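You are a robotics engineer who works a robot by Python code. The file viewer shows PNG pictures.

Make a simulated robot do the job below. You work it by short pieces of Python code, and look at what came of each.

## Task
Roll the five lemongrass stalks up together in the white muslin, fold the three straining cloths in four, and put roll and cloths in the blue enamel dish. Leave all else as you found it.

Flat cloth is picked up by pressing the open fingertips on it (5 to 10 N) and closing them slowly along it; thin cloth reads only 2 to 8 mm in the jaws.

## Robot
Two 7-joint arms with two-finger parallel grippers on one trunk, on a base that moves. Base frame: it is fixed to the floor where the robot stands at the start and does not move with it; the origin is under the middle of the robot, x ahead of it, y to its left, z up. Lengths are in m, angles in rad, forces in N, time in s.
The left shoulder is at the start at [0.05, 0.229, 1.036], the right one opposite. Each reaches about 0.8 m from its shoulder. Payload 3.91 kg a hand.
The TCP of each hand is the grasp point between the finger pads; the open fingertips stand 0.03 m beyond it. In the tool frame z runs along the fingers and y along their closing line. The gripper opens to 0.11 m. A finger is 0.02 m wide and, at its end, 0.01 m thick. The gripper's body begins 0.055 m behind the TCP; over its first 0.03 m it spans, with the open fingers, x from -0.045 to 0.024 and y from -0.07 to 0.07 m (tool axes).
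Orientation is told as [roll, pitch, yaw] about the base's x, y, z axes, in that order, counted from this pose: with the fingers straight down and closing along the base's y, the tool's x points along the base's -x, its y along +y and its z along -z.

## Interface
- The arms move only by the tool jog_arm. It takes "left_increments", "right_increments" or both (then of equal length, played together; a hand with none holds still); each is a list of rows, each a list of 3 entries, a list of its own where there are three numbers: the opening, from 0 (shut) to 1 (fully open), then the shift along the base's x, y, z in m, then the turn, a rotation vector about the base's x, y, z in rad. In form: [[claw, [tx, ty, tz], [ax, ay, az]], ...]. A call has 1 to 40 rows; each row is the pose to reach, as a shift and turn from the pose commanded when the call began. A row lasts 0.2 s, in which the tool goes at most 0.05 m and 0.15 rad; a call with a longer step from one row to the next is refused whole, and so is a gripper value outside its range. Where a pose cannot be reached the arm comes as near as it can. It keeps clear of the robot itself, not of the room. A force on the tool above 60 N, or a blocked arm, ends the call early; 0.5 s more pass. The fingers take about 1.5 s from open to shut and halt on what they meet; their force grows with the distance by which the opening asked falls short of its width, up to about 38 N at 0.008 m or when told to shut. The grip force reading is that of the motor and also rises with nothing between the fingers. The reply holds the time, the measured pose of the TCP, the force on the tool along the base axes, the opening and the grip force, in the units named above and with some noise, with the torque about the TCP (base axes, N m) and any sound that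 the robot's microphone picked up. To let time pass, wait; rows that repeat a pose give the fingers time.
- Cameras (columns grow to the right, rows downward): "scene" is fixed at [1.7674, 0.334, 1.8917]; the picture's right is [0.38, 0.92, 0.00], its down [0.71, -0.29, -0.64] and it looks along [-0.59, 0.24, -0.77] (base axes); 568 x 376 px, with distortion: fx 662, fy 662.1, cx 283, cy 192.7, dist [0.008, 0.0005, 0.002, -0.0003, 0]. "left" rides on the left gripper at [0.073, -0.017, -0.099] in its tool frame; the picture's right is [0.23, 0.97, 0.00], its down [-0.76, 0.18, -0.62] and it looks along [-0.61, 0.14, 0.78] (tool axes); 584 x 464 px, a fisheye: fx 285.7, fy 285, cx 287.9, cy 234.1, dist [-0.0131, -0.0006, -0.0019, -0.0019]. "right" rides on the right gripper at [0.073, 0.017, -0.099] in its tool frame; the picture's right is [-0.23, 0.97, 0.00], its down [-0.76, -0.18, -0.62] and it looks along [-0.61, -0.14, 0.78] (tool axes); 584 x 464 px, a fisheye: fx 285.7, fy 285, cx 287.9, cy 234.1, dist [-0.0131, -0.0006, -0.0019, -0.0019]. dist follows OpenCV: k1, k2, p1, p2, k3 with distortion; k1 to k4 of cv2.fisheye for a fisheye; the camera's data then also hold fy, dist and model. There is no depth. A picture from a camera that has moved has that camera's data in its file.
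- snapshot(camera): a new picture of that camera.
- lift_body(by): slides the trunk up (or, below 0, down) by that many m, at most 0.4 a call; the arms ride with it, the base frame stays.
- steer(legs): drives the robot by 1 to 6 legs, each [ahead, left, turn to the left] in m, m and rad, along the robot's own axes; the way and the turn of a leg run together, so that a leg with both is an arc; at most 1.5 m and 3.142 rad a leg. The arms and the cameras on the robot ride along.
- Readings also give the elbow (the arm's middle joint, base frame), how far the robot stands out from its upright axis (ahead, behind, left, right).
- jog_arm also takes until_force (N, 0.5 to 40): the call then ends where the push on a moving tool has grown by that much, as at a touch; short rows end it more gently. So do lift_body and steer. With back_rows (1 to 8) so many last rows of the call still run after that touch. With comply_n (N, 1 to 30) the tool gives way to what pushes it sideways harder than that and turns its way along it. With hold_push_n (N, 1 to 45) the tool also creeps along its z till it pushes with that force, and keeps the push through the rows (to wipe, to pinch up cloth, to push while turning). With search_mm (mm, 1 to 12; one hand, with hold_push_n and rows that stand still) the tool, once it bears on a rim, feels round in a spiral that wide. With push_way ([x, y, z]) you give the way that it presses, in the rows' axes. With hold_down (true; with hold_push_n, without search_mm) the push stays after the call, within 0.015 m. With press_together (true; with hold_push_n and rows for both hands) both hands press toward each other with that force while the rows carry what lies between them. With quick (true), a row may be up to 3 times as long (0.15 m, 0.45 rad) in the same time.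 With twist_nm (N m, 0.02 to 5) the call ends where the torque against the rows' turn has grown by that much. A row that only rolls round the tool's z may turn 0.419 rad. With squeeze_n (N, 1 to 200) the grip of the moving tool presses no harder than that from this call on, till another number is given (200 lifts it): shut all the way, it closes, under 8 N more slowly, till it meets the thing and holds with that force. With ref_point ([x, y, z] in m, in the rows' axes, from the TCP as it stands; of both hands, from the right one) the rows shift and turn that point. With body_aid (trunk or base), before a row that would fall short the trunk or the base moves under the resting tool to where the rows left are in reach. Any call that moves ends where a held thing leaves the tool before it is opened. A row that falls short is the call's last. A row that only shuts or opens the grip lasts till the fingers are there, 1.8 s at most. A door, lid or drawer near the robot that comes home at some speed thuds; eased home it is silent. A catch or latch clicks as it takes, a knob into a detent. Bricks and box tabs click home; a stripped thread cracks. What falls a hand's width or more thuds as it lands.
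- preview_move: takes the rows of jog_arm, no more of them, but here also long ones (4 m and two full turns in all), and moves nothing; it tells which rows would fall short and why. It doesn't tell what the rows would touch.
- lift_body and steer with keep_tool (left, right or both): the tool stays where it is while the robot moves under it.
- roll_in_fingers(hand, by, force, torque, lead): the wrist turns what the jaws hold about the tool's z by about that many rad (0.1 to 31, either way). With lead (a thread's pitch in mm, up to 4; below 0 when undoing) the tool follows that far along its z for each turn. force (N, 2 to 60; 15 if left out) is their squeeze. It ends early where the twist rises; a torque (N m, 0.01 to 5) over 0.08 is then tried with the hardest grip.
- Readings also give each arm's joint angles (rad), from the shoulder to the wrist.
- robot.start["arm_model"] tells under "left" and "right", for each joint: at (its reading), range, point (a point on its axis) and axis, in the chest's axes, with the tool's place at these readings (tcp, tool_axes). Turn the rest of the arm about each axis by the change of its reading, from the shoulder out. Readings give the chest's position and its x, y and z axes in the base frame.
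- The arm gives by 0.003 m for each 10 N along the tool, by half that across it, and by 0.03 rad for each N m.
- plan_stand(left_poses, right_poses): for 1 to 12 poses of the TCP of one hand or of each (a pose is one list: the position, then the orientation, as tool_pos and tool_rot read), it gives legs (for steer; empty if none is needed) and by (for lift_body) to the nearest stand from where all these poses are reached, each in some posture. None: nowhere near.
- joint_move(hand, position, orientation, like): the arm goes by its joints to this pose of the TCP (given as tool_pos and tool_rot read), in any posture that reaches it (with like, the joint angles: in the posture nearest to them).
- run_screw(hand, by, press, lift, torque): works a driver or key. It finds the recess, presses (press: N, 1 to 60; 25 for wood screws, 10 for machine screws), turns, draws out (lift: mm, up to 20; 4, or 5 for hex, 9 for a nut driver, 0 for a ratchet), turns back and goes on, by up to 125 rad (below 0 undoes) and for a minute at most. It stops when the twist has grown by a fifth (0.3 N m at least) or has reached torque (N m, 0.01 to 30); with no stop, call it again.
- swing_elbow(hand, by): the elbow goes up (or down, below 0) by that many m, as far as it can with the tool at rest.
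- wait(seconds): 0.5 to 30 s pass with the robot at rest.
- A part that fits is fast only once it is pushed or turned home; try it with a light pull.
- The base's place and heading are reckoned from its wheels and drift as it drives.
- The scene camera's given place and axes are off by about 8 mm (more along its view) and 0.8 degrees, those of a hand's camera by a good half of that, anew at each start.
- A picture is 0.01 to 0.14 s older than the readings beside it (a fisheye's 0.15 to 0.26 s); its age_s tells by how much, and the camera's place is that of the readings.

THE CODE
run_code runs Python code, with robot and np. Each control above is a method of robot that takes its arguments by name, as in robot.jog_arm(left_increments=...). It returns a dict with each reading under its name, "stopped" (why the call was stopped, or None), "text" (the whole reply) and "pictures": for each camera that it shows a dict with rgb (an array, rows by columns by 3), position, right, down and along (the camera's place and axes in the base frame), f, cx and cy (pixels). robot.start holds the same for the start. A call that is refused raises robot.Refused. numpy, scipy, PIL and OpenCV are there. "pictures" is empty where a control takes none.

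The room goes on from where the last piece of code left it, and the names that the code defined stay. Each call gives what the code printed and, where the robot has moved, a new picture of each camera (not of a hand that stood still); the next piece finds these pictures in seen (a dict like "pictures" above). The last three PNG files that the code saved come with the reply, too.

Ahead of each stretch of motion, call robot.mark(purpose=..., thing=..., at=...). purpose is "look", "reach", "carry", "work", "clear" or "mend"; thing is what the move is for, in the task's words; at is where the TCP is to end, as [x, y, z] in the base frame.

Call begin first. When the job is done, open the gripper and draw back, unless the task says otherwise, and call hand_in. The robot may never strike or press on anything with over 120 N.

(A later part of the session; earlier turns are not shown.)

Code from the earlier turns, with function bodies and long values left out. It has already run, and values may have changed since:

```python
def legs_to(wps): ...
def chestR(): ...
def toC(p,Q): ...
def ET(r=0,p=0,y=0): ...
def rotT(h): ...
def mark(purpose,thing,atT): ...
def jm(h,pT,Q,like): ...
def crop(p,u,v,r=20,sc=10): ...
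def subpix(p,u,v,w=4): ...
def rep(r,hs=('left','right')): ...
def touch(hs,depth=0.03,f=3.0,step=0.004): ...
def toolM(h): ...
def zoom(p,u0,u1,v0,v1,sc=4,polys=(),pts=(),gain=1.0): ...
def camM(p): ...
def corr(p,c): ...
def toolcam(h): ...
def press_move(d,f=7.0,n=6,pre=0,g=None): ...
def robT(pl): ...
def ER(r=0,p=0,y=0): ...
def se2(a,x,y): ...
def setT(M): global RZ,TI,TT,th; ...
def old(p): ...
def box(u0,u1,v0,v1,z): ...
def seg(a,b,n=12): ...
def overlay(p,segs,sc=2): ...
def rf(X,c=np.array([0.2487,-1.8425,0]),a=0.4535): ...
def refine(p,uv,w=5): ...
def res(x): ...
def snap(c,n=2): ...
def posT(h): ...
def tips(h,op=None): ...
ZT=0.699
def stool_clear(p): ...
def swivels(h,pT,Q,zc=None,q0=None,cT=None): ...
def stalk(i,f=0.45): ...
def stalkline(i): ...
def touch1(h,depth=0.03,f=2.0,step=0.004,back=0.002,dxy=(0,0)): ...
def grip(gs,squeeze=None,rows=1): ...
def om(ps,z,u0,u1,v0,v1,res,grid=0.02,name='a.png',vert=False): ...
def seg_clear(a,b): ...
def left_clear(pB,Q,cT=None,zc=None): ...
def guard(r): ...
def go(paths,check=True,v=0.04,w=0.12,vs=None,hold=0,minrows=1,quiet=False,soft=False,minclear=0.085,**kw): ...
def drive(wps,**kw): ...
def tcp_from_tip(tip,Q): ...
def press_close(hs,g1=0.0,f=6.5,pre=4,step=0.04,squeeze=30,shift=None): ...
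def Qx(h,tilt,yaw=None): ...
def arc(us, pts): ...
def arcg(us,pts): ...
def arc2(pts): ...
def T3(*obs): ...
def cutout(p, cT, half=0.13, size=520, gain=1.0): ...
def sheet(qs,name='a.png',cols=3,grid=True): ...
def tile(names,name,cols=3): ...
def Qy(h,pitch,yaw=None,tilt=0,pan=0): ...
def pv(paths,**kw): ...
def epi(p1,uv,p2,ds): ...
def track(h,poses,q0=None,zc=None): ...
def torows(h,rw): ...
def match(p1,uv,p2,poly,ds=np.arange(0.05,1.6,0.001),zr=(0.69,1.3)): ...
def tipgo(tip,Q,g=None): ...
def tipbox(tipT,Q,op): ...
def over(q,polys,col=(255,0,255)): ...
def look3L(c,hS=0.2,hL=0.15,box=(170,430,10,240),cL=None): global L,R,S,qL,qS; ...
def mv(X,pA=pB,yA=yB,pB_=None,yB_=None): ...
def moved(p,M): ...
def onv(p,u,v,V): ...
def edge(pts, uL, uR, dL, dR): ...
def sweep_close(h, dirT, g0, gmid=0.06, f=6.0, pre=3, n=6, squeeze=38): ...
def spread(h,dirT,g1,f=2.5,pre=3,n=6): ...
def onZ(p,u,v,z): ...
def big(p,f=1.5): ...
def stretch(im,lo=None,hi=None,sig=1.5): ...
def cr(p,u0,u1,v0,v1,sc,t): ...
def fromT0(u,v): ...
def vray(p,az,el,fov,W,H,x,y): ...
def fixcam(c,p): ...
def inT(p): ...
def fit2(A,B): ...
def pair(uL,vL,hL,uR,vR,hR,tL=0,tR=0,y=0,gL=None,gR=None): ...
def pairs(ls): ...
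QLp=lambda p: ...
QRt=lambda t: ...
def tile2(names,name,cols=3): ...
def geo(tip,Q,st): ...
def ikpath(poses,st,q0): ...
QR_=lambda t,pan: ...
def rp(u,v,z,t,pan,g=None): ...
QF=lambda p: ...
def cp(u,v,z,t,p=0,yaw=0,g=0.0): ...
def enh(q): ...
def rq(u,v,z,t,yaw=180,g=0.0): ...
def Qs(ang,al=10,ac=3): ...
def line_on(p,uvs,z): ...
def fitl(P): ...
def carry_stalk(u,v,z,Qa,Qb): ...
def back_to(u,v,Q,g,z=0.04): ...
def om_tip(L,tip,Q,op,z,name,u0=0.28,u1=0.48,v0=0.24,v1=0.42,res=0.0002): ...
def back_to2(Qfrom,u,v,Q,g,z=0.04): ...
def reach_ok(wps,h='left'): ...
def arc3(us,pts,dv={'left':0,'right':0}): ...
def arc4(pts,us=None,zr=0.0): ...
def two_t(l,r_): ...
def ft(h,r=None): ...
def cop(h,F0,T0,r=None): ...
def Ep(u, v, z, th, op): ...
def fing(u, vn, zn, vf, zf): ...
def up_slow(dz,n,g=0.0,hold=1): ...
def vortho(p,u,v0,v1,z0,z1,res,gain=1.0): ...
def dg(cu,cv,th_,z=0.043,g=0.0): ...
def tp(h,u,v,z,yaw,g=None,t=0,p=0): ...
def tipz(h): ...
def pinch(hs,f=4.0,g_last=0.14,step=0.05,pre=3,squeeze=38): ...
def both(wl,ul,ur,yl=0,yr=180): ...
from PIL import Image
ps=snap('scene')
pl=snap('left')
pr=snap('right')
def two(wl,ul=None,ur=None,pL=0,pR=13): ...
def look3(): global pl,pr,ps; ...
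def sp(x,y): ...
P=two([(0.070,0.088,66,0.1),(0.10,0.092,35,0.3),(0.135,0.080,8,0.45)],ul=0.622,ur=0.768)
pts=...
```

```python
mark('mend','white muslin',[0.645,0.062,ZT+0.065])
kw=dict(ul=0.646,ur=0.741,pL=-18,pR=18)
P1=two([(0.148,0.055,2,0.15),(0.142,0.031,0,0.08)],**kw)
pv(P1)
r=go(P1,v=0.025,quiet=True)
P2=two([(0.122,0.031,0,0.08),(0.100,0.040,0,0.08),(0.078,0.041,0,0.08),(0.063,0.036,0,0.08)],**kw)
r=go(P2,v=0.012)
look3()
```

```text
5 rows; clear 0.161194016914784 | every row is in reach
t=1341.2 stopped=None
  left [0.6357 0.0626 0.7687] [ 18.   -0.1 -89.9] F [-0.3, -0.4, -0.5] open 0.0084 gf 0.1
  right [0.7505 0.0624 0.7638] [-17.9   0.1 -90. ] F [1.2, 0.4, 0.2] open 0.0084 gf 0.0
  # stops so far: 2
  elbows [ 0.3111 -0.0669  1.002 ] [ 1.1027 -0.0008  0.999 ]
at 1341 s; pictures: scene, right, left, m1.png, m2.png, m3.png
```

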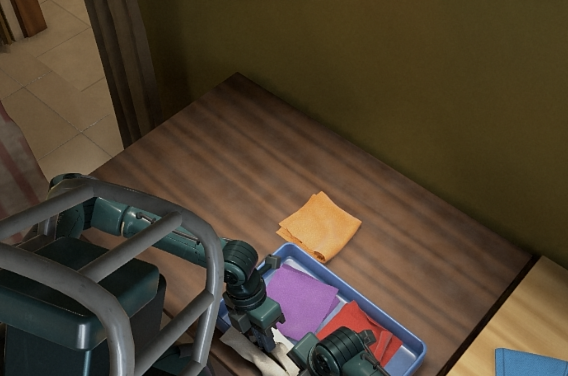

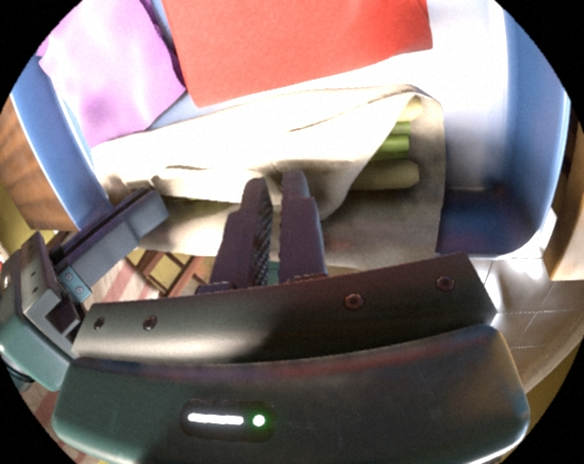

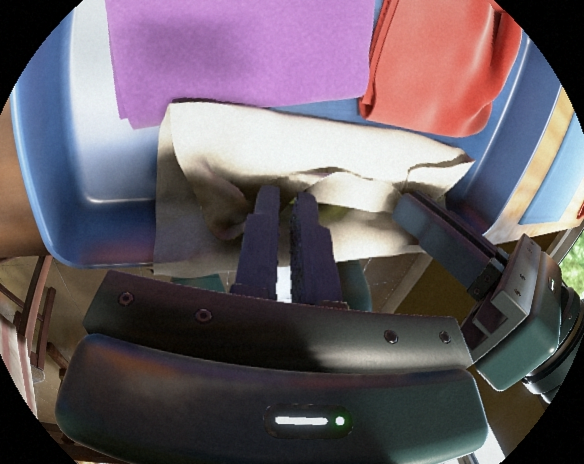

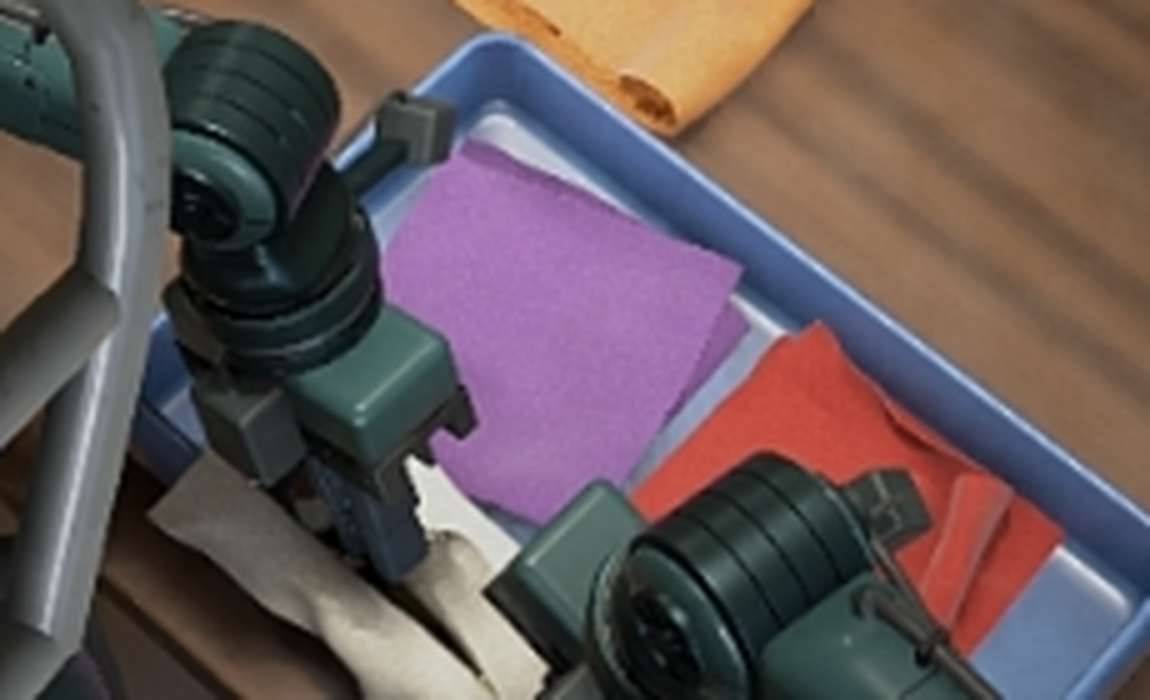

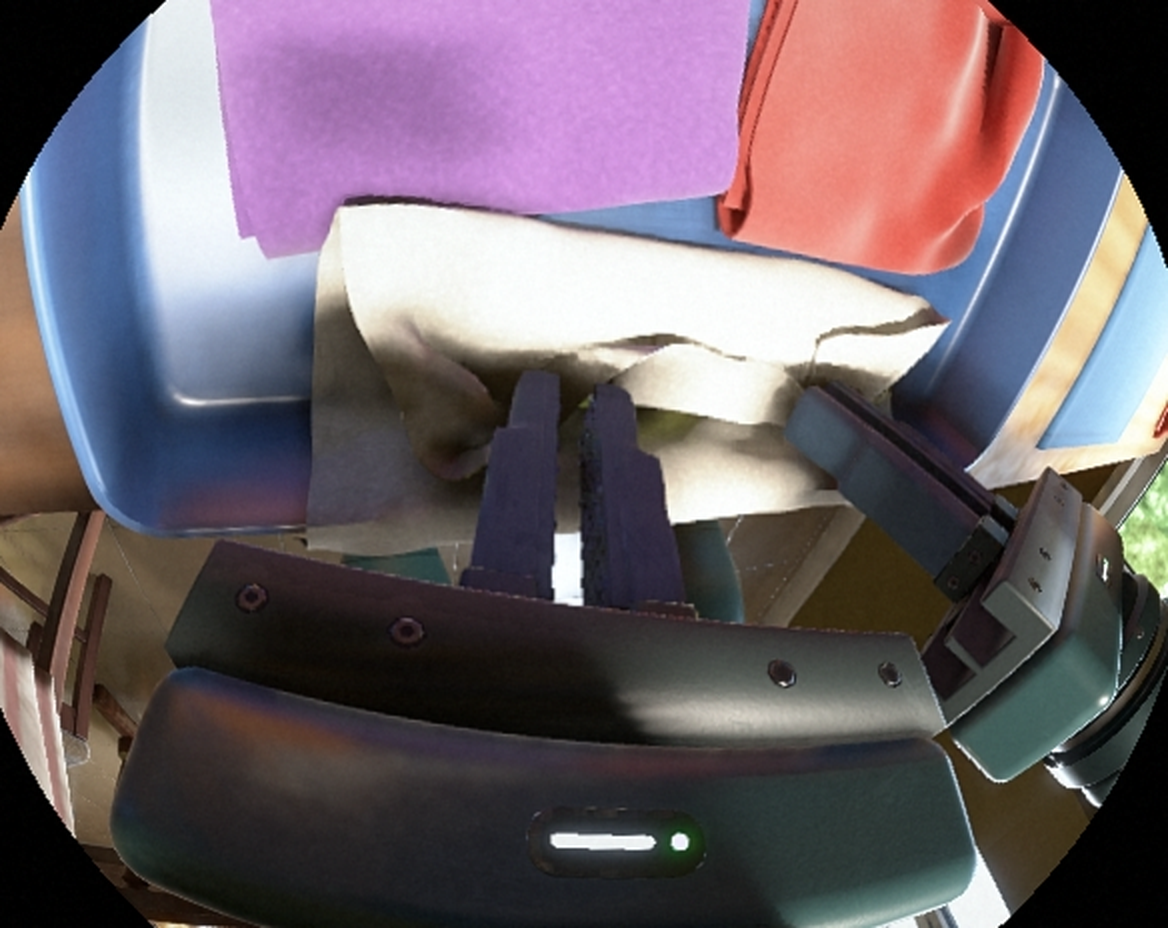

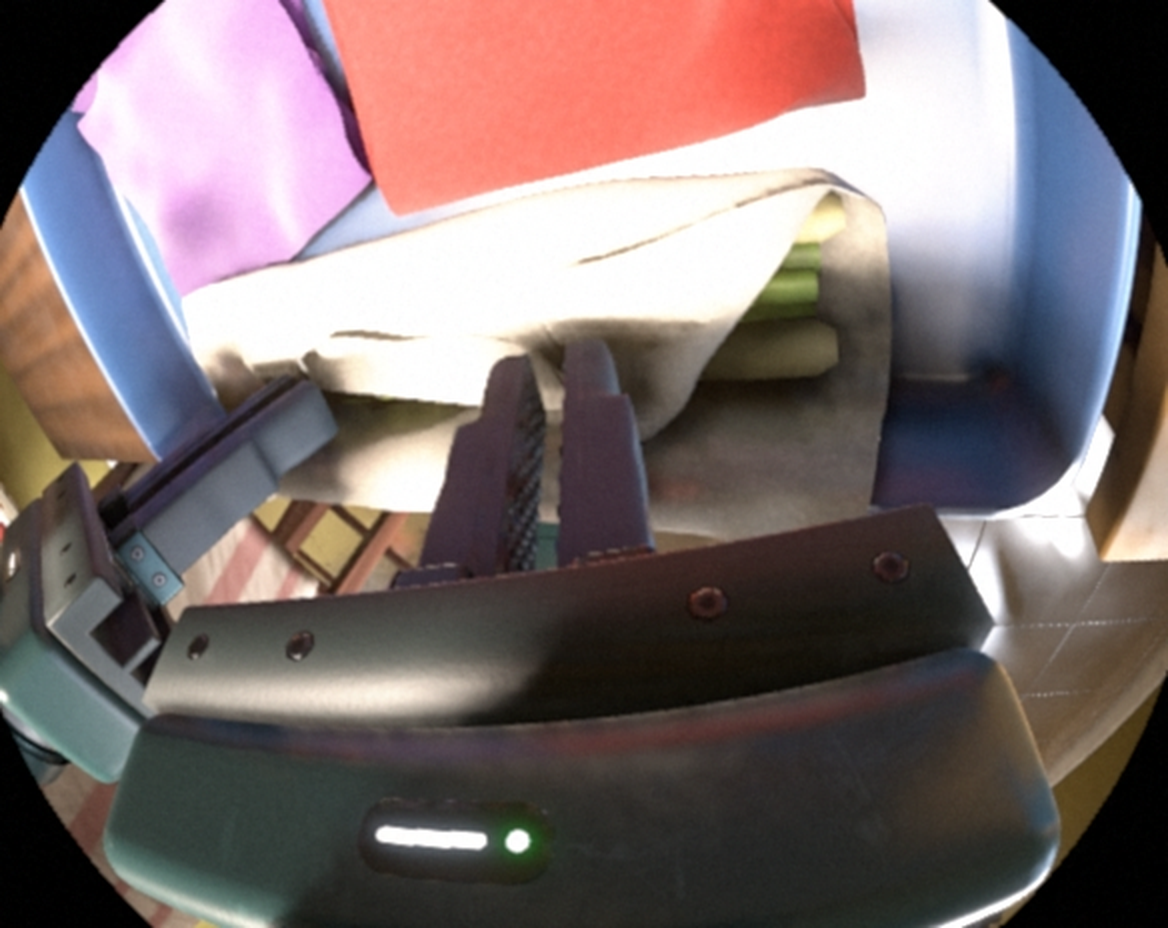

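```python
om([pl,pr],0.028+ZT,0.54,0.86,0.01,0.15,0.00028,0.02,'m1.png',vert=True)
Image.fromarray(np.clip(pl['rgb'][90:280,140:490]*1.0,0,255).astype(np.uint8)).resize((1400,760),Image.BICUBIC).save('m2.png')
Image.fromarray(np.clip(pr['rgb'][75:265,90:450]*1.0,0,255).astype(np.uint8)).resize((1440,760),Image.BICUBIC).save('m3.png')
for k,(a,b) in {'Rcorner':((822,338),(578,263)),'hem edge mid':((690,342),(400,337)),'R far':((945,320),(830,180))}.items():
    X,e=T3((pl,a[0]/2-.5,a[1]/2-.5),(pr,b[0]/2-.5,b[1]/2-.5)); print(k,X[:2],round(X[2]-ZT,4),e)
```

```text
Rcorner [0.748  0.0873] 0.0187 [0.0013 0.0013]
hem edge mid [0.6884 0.0773] 0.0235 [0.0025 0.0025]
R far [0.8113 0.1077] 0.0258 [0.0005 0.0005]
at 1341 s; pictures: m1.png, m2.png, m3.png
```

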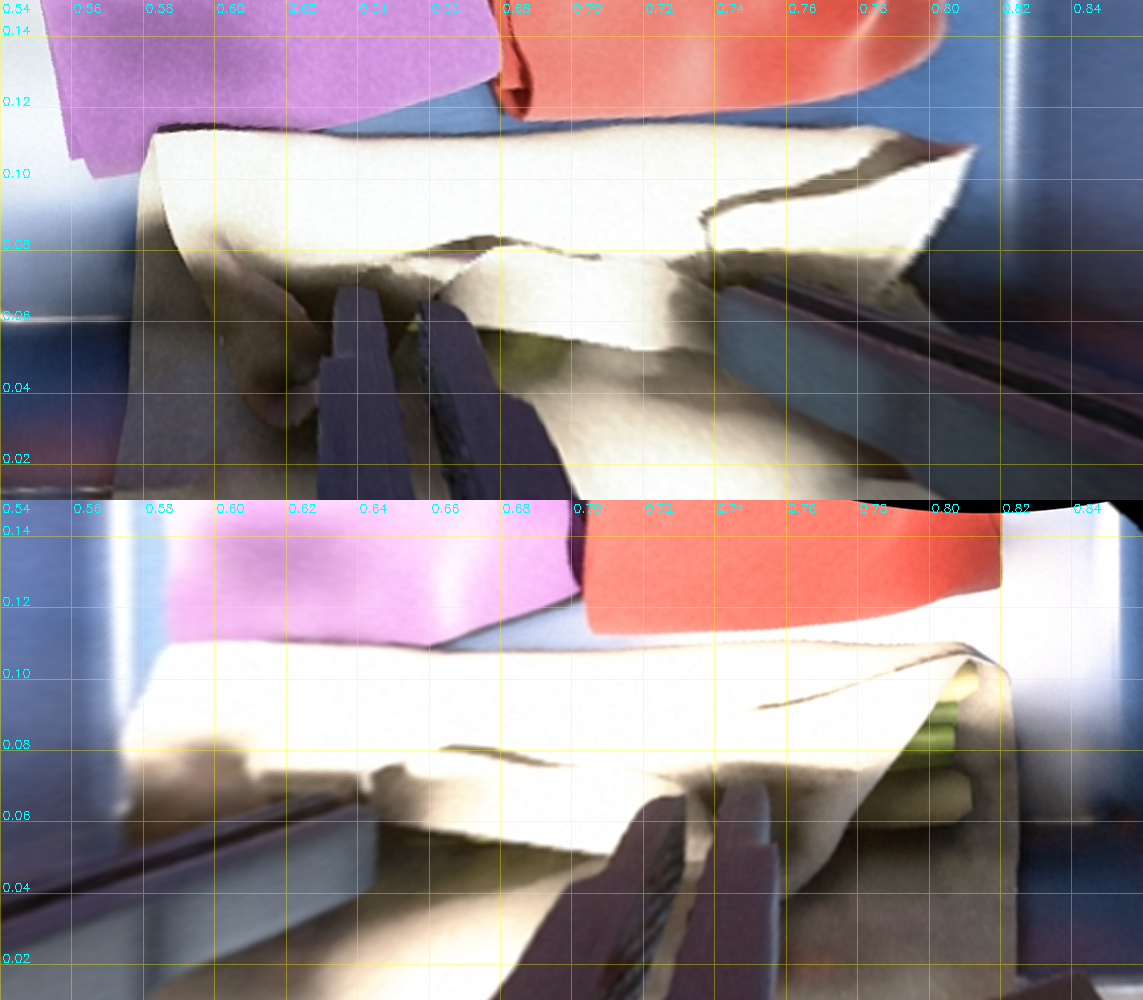

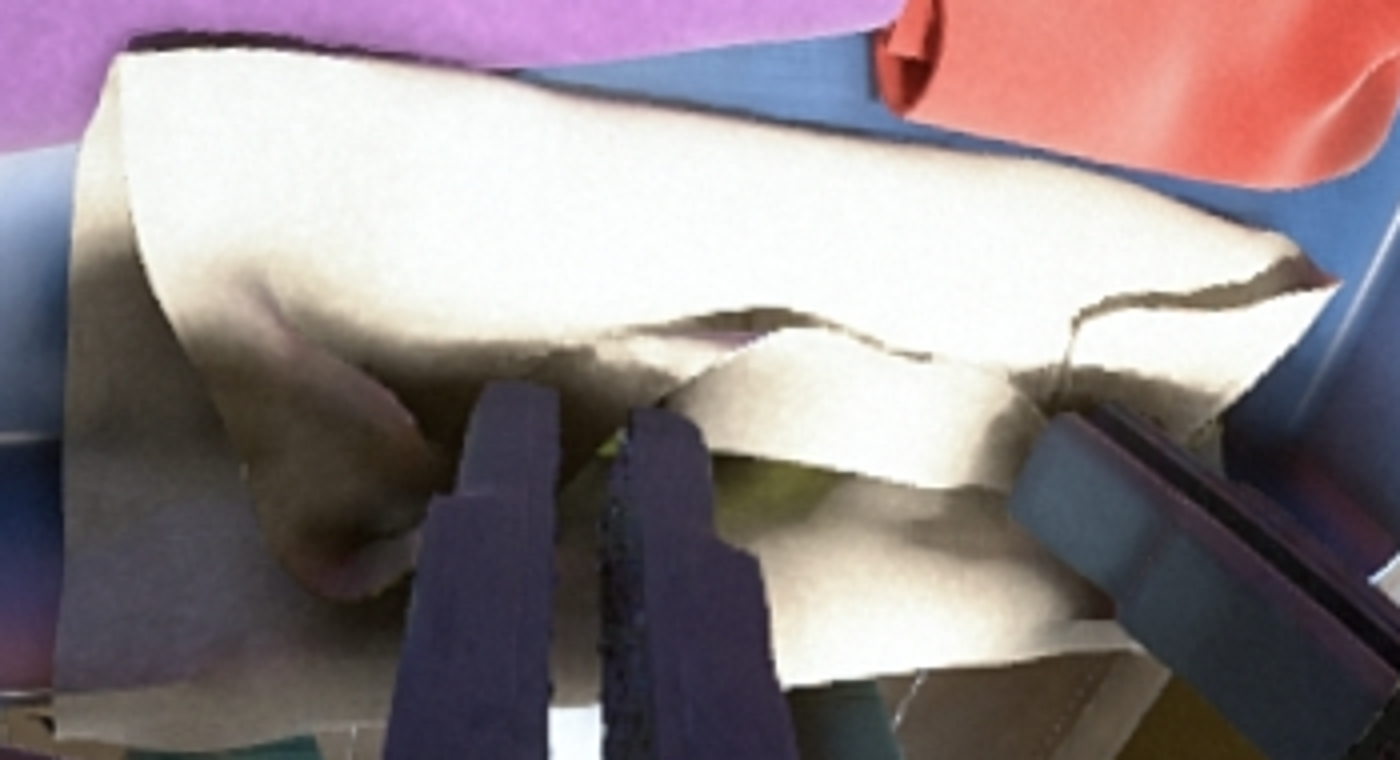

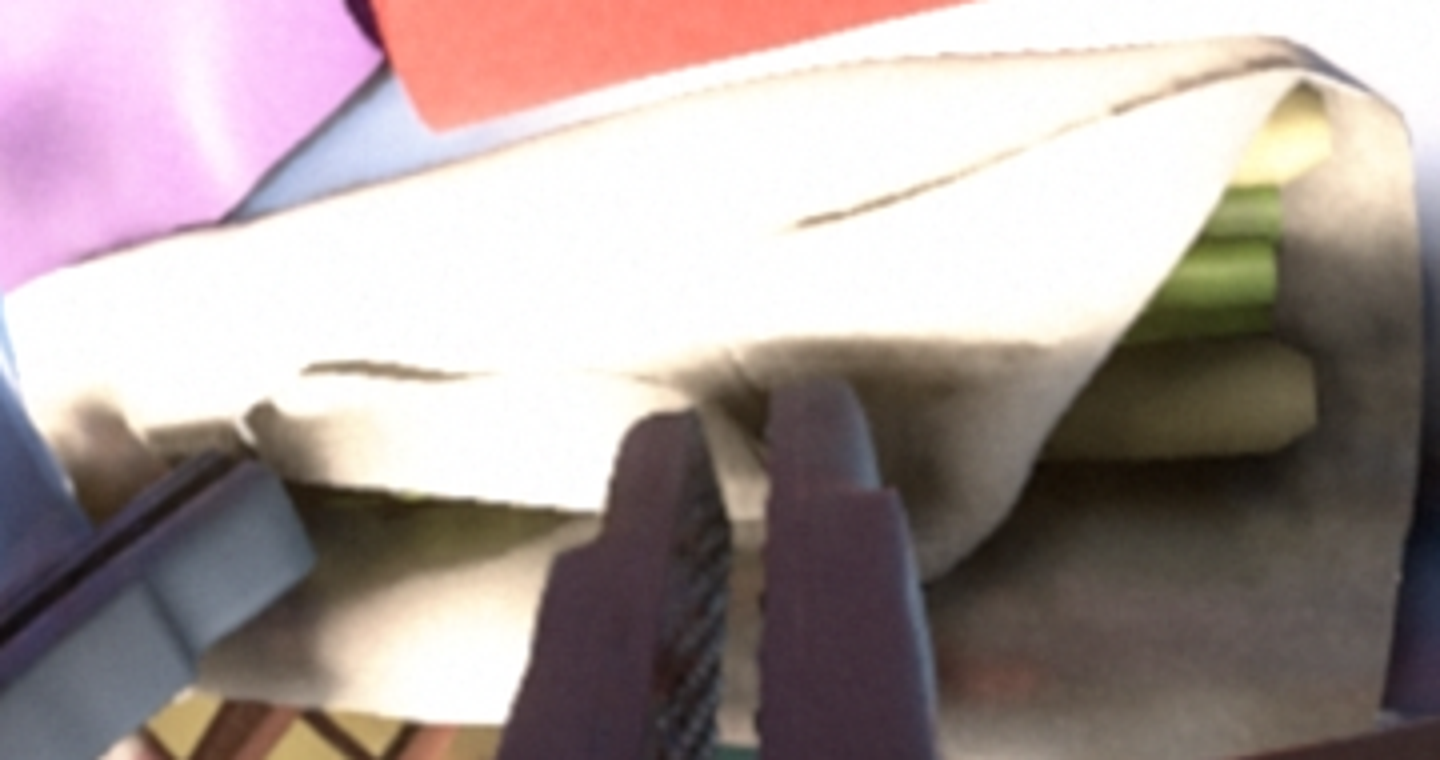

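```python
mark('mend','white muslin',[0.585,0.066,ZT+0.07])
P={'left':[tp('left',0.630,0.063,0.039,-90,0.03,0,-14),tp('left',0.603,0.063,0.037,-90,0.0,0,-8),tp('left',0.585,0.063,0.035,-90,0.0,0,-4)],
   'right':[tp('right',0.741,0.066,0.046,270,0.03,0,14),tp('right',0.748,0.080,0.046,270,0.0,0,7),tp('right',0.757,0.083,0.038,270,0.0,0,0)]}
pv(P)
r=go(P,v=0.012)
r=touch1('right',depth=0.024,f=2.0,step=0.003,back=0.001)
print(tipz('right'))
look3()
```

```text
4 rows; clear 0.11957524452656834 | every row is in reach
t=1342.8 stopped=None
  left [0.582  0.0631 0.7634] [  4.1   0.2 -89.9] F [-0.6, -0.2, -0.7] open 0.0006 gf 0.1
  right [0.7573 0.0829 0.7669] [ -0.1   0.4 -89.6] F [0.6, -0.2, 0.1] open 0.0008 gf 37.6
  # stops so far: 2
  elbows [ 0.3039 -0.0666  1.015 ] [1.0517 0.0275 1.0181]
t=1345.5 stopped=None
  right [0.7571 0.0827 0.7542] [ -0.2   0.5 -89.6] F [1.0, 0.1, 0.4] open 0.0008 gf 37.5
  # a touch in row 6; it went on from row 9
  # stops so far: 2
0.02517284889401905
at 1349 s; pictures: scene, right, left, m1.png, m2.png, m3.png
```

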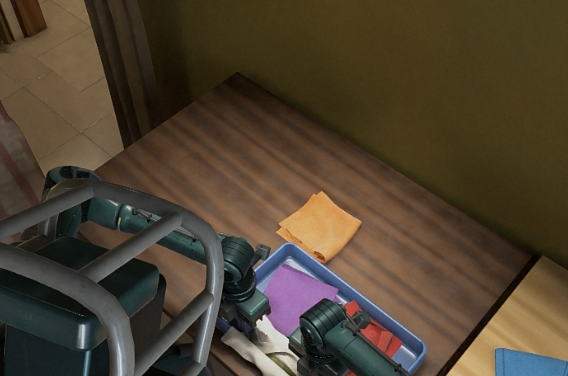

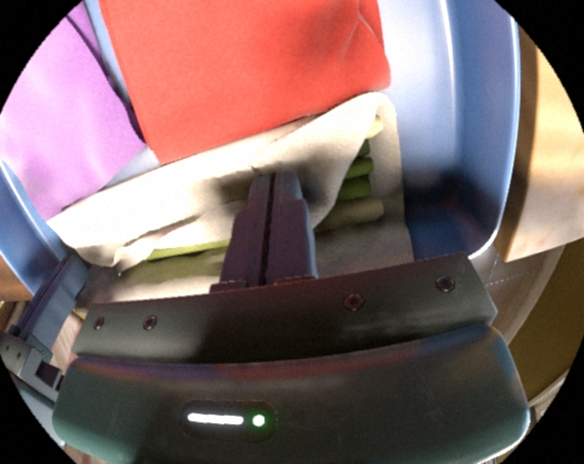

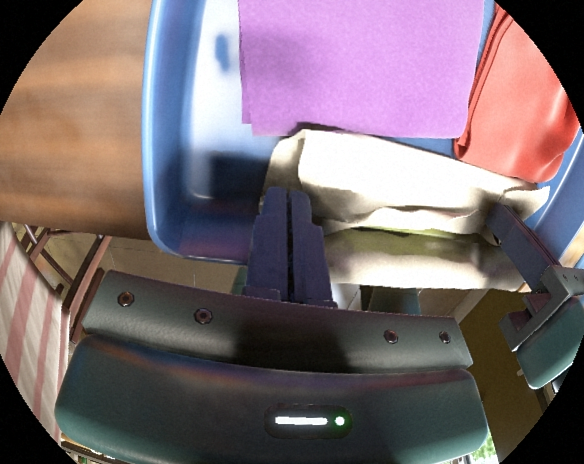

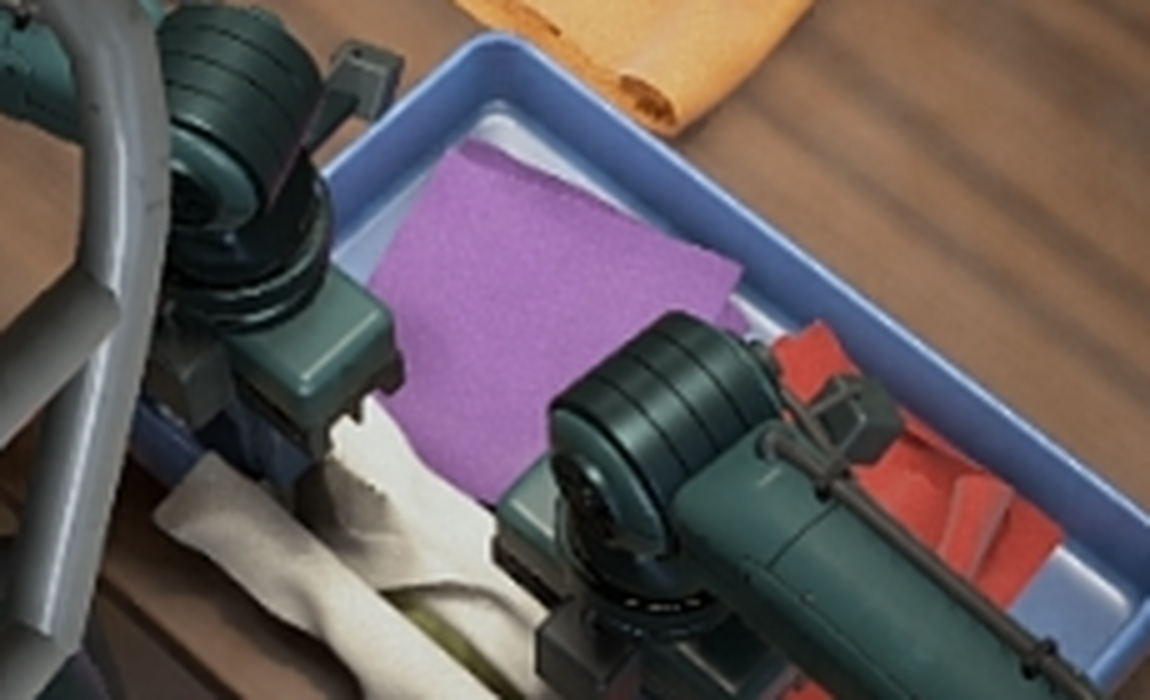

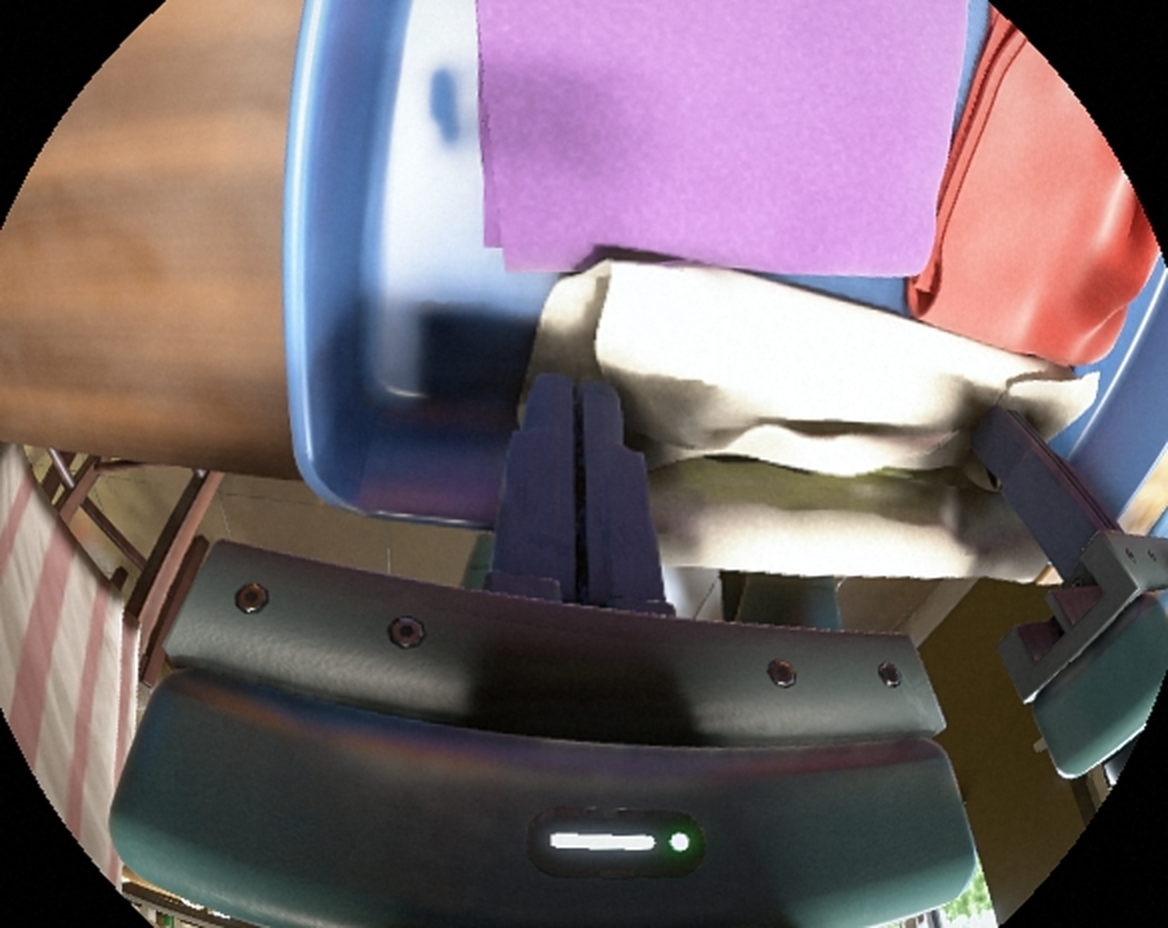

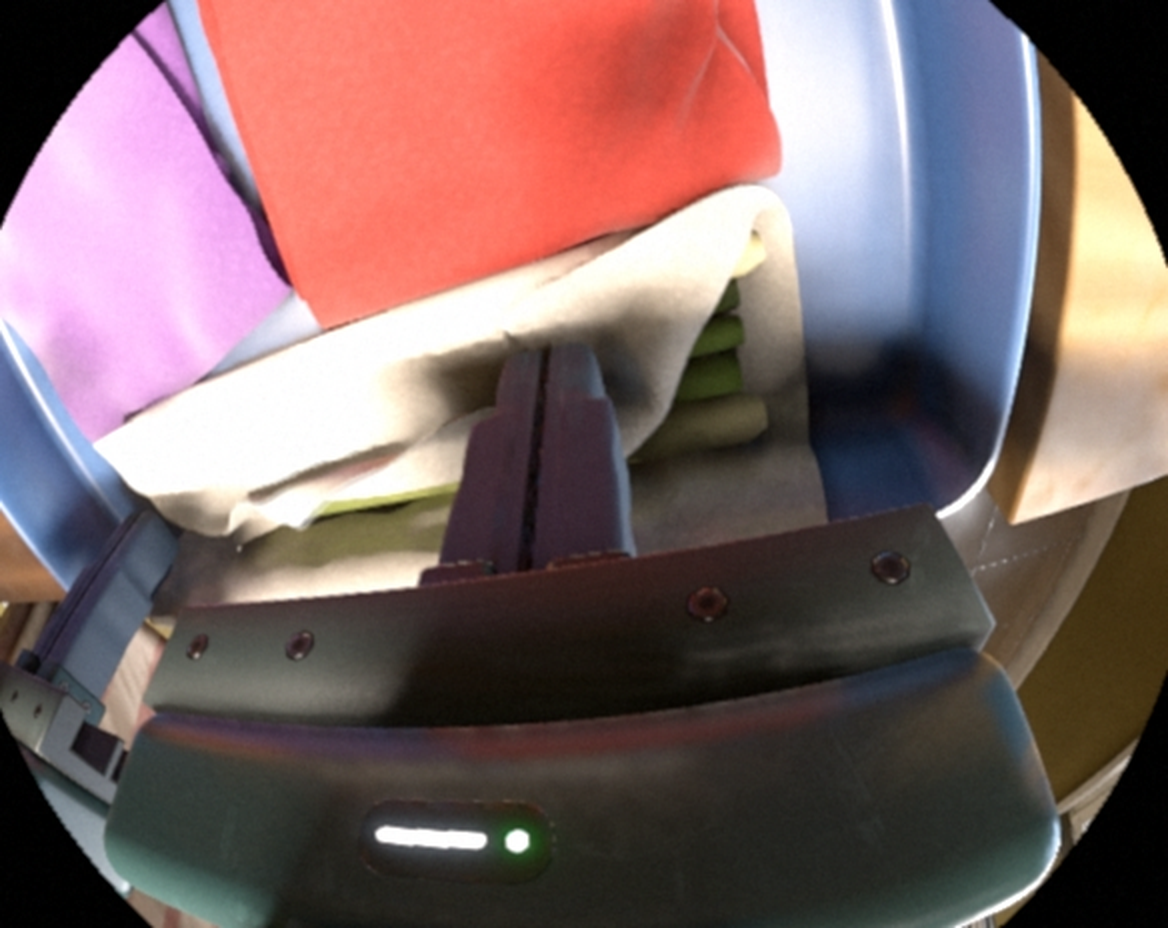

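```python
mark('mend','white muslin',[0.81,0.061,ZT+0.052])
r=press_move({'right':(0.053,-0.022)},f=2.0,n=9,pre=1)
print(tipz('right'))
look3()
```

```text
t=1352.4 stopped=None
  right [0.81   0.0614 0.7503] [  0.    0.3 -89.6] F [-1.0, 1.3, 1.8] open 0.0006 gf 37.7
  # stops so far: 2
0.021272848894019147
at 1353 s; pictures: scene, right, m1.png, m2.png, m3.png
```

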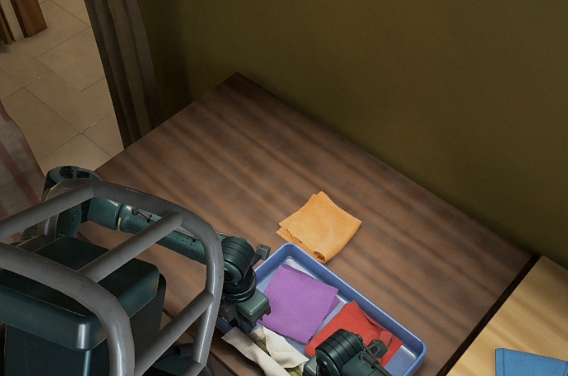

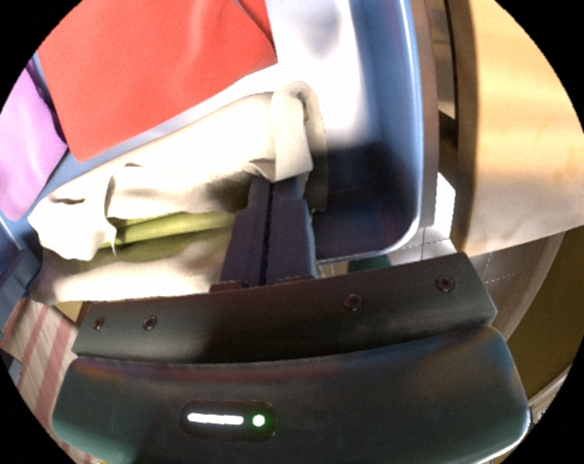

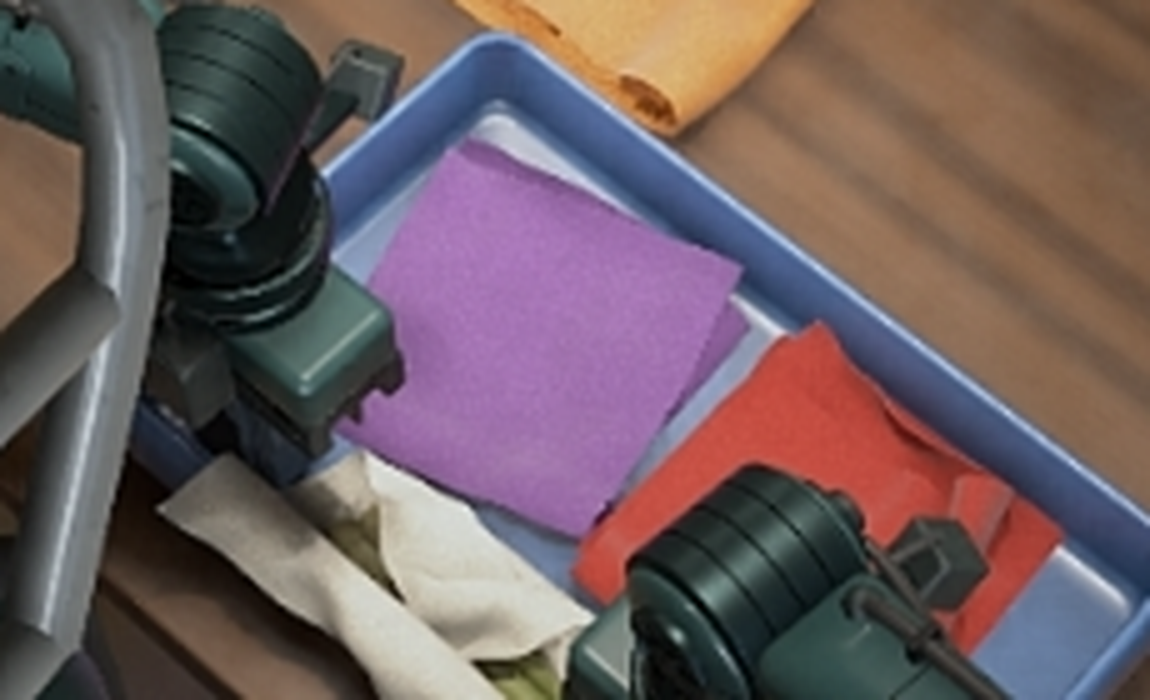

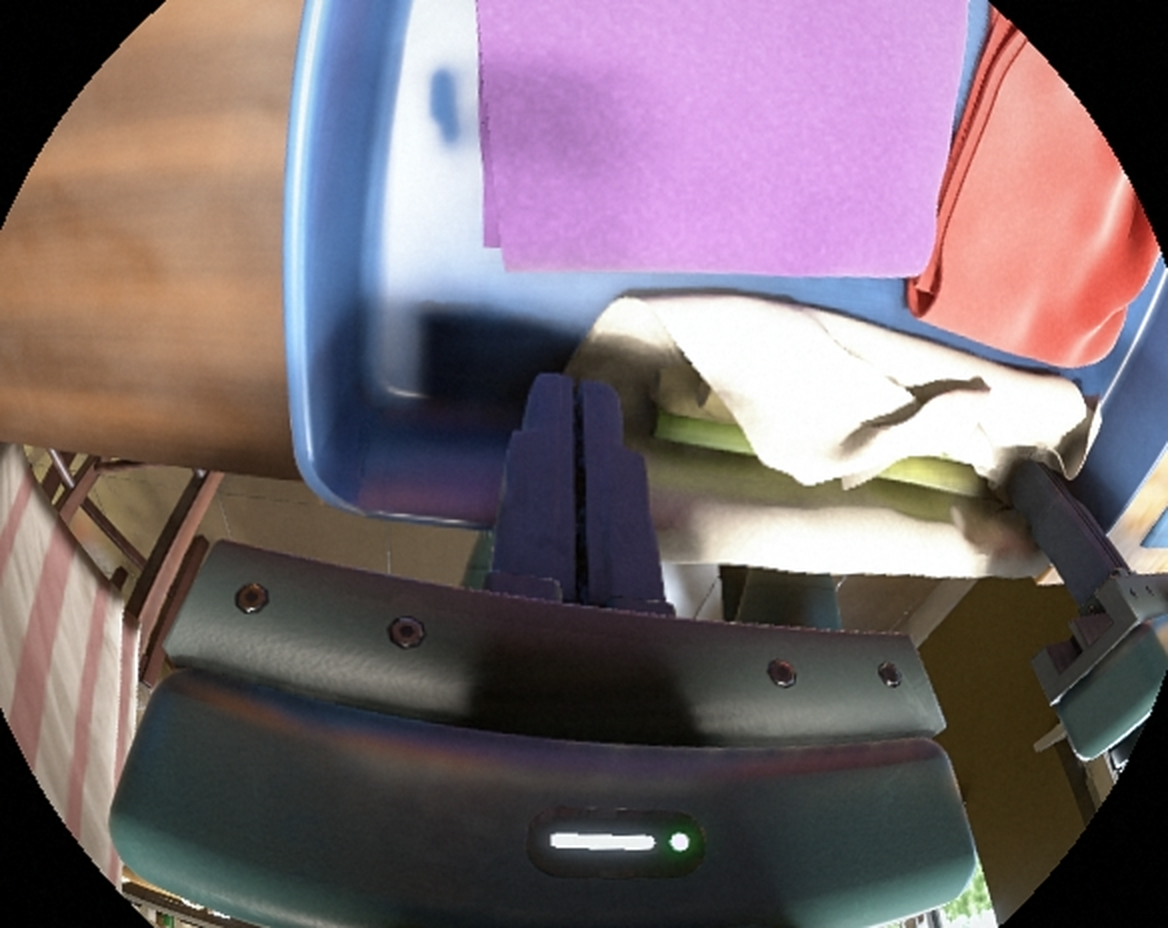

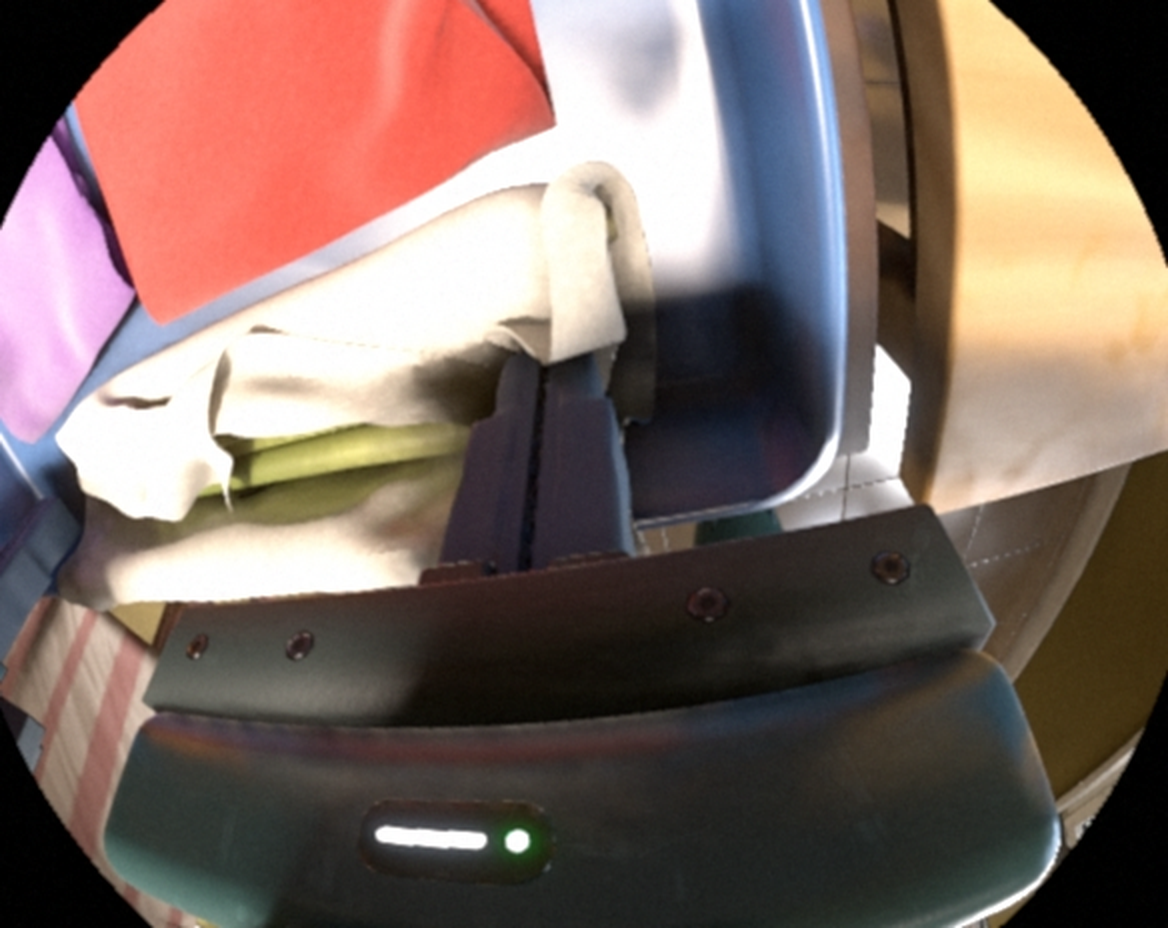

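```python
om([pl,pr],0.024+ZT,0.54,0.86,0.01,0.15,0.00028,0.02,'m1.png',vert=True)
def crop(p,x0,x1,y0,y1,sc,name,gam=1.0):
    a=p['rgb'][y0:y1,x0:x1].astype(float)/255
    Image.fromarray((np.clip(a,0,1)**gam*255).astype(np.uint8)).resize(((x1-x0)*sc,(y1-y0)*sc),Image.BICUBIC).save(name)
crop(pl,275,565,130,290,5,'m2.png',2.0)
crop(pr,20,340,70,290,4,'m3.png',2.0)
```

```text
at 1353 s; pictures: m1.png, m2.png, m3.png
```

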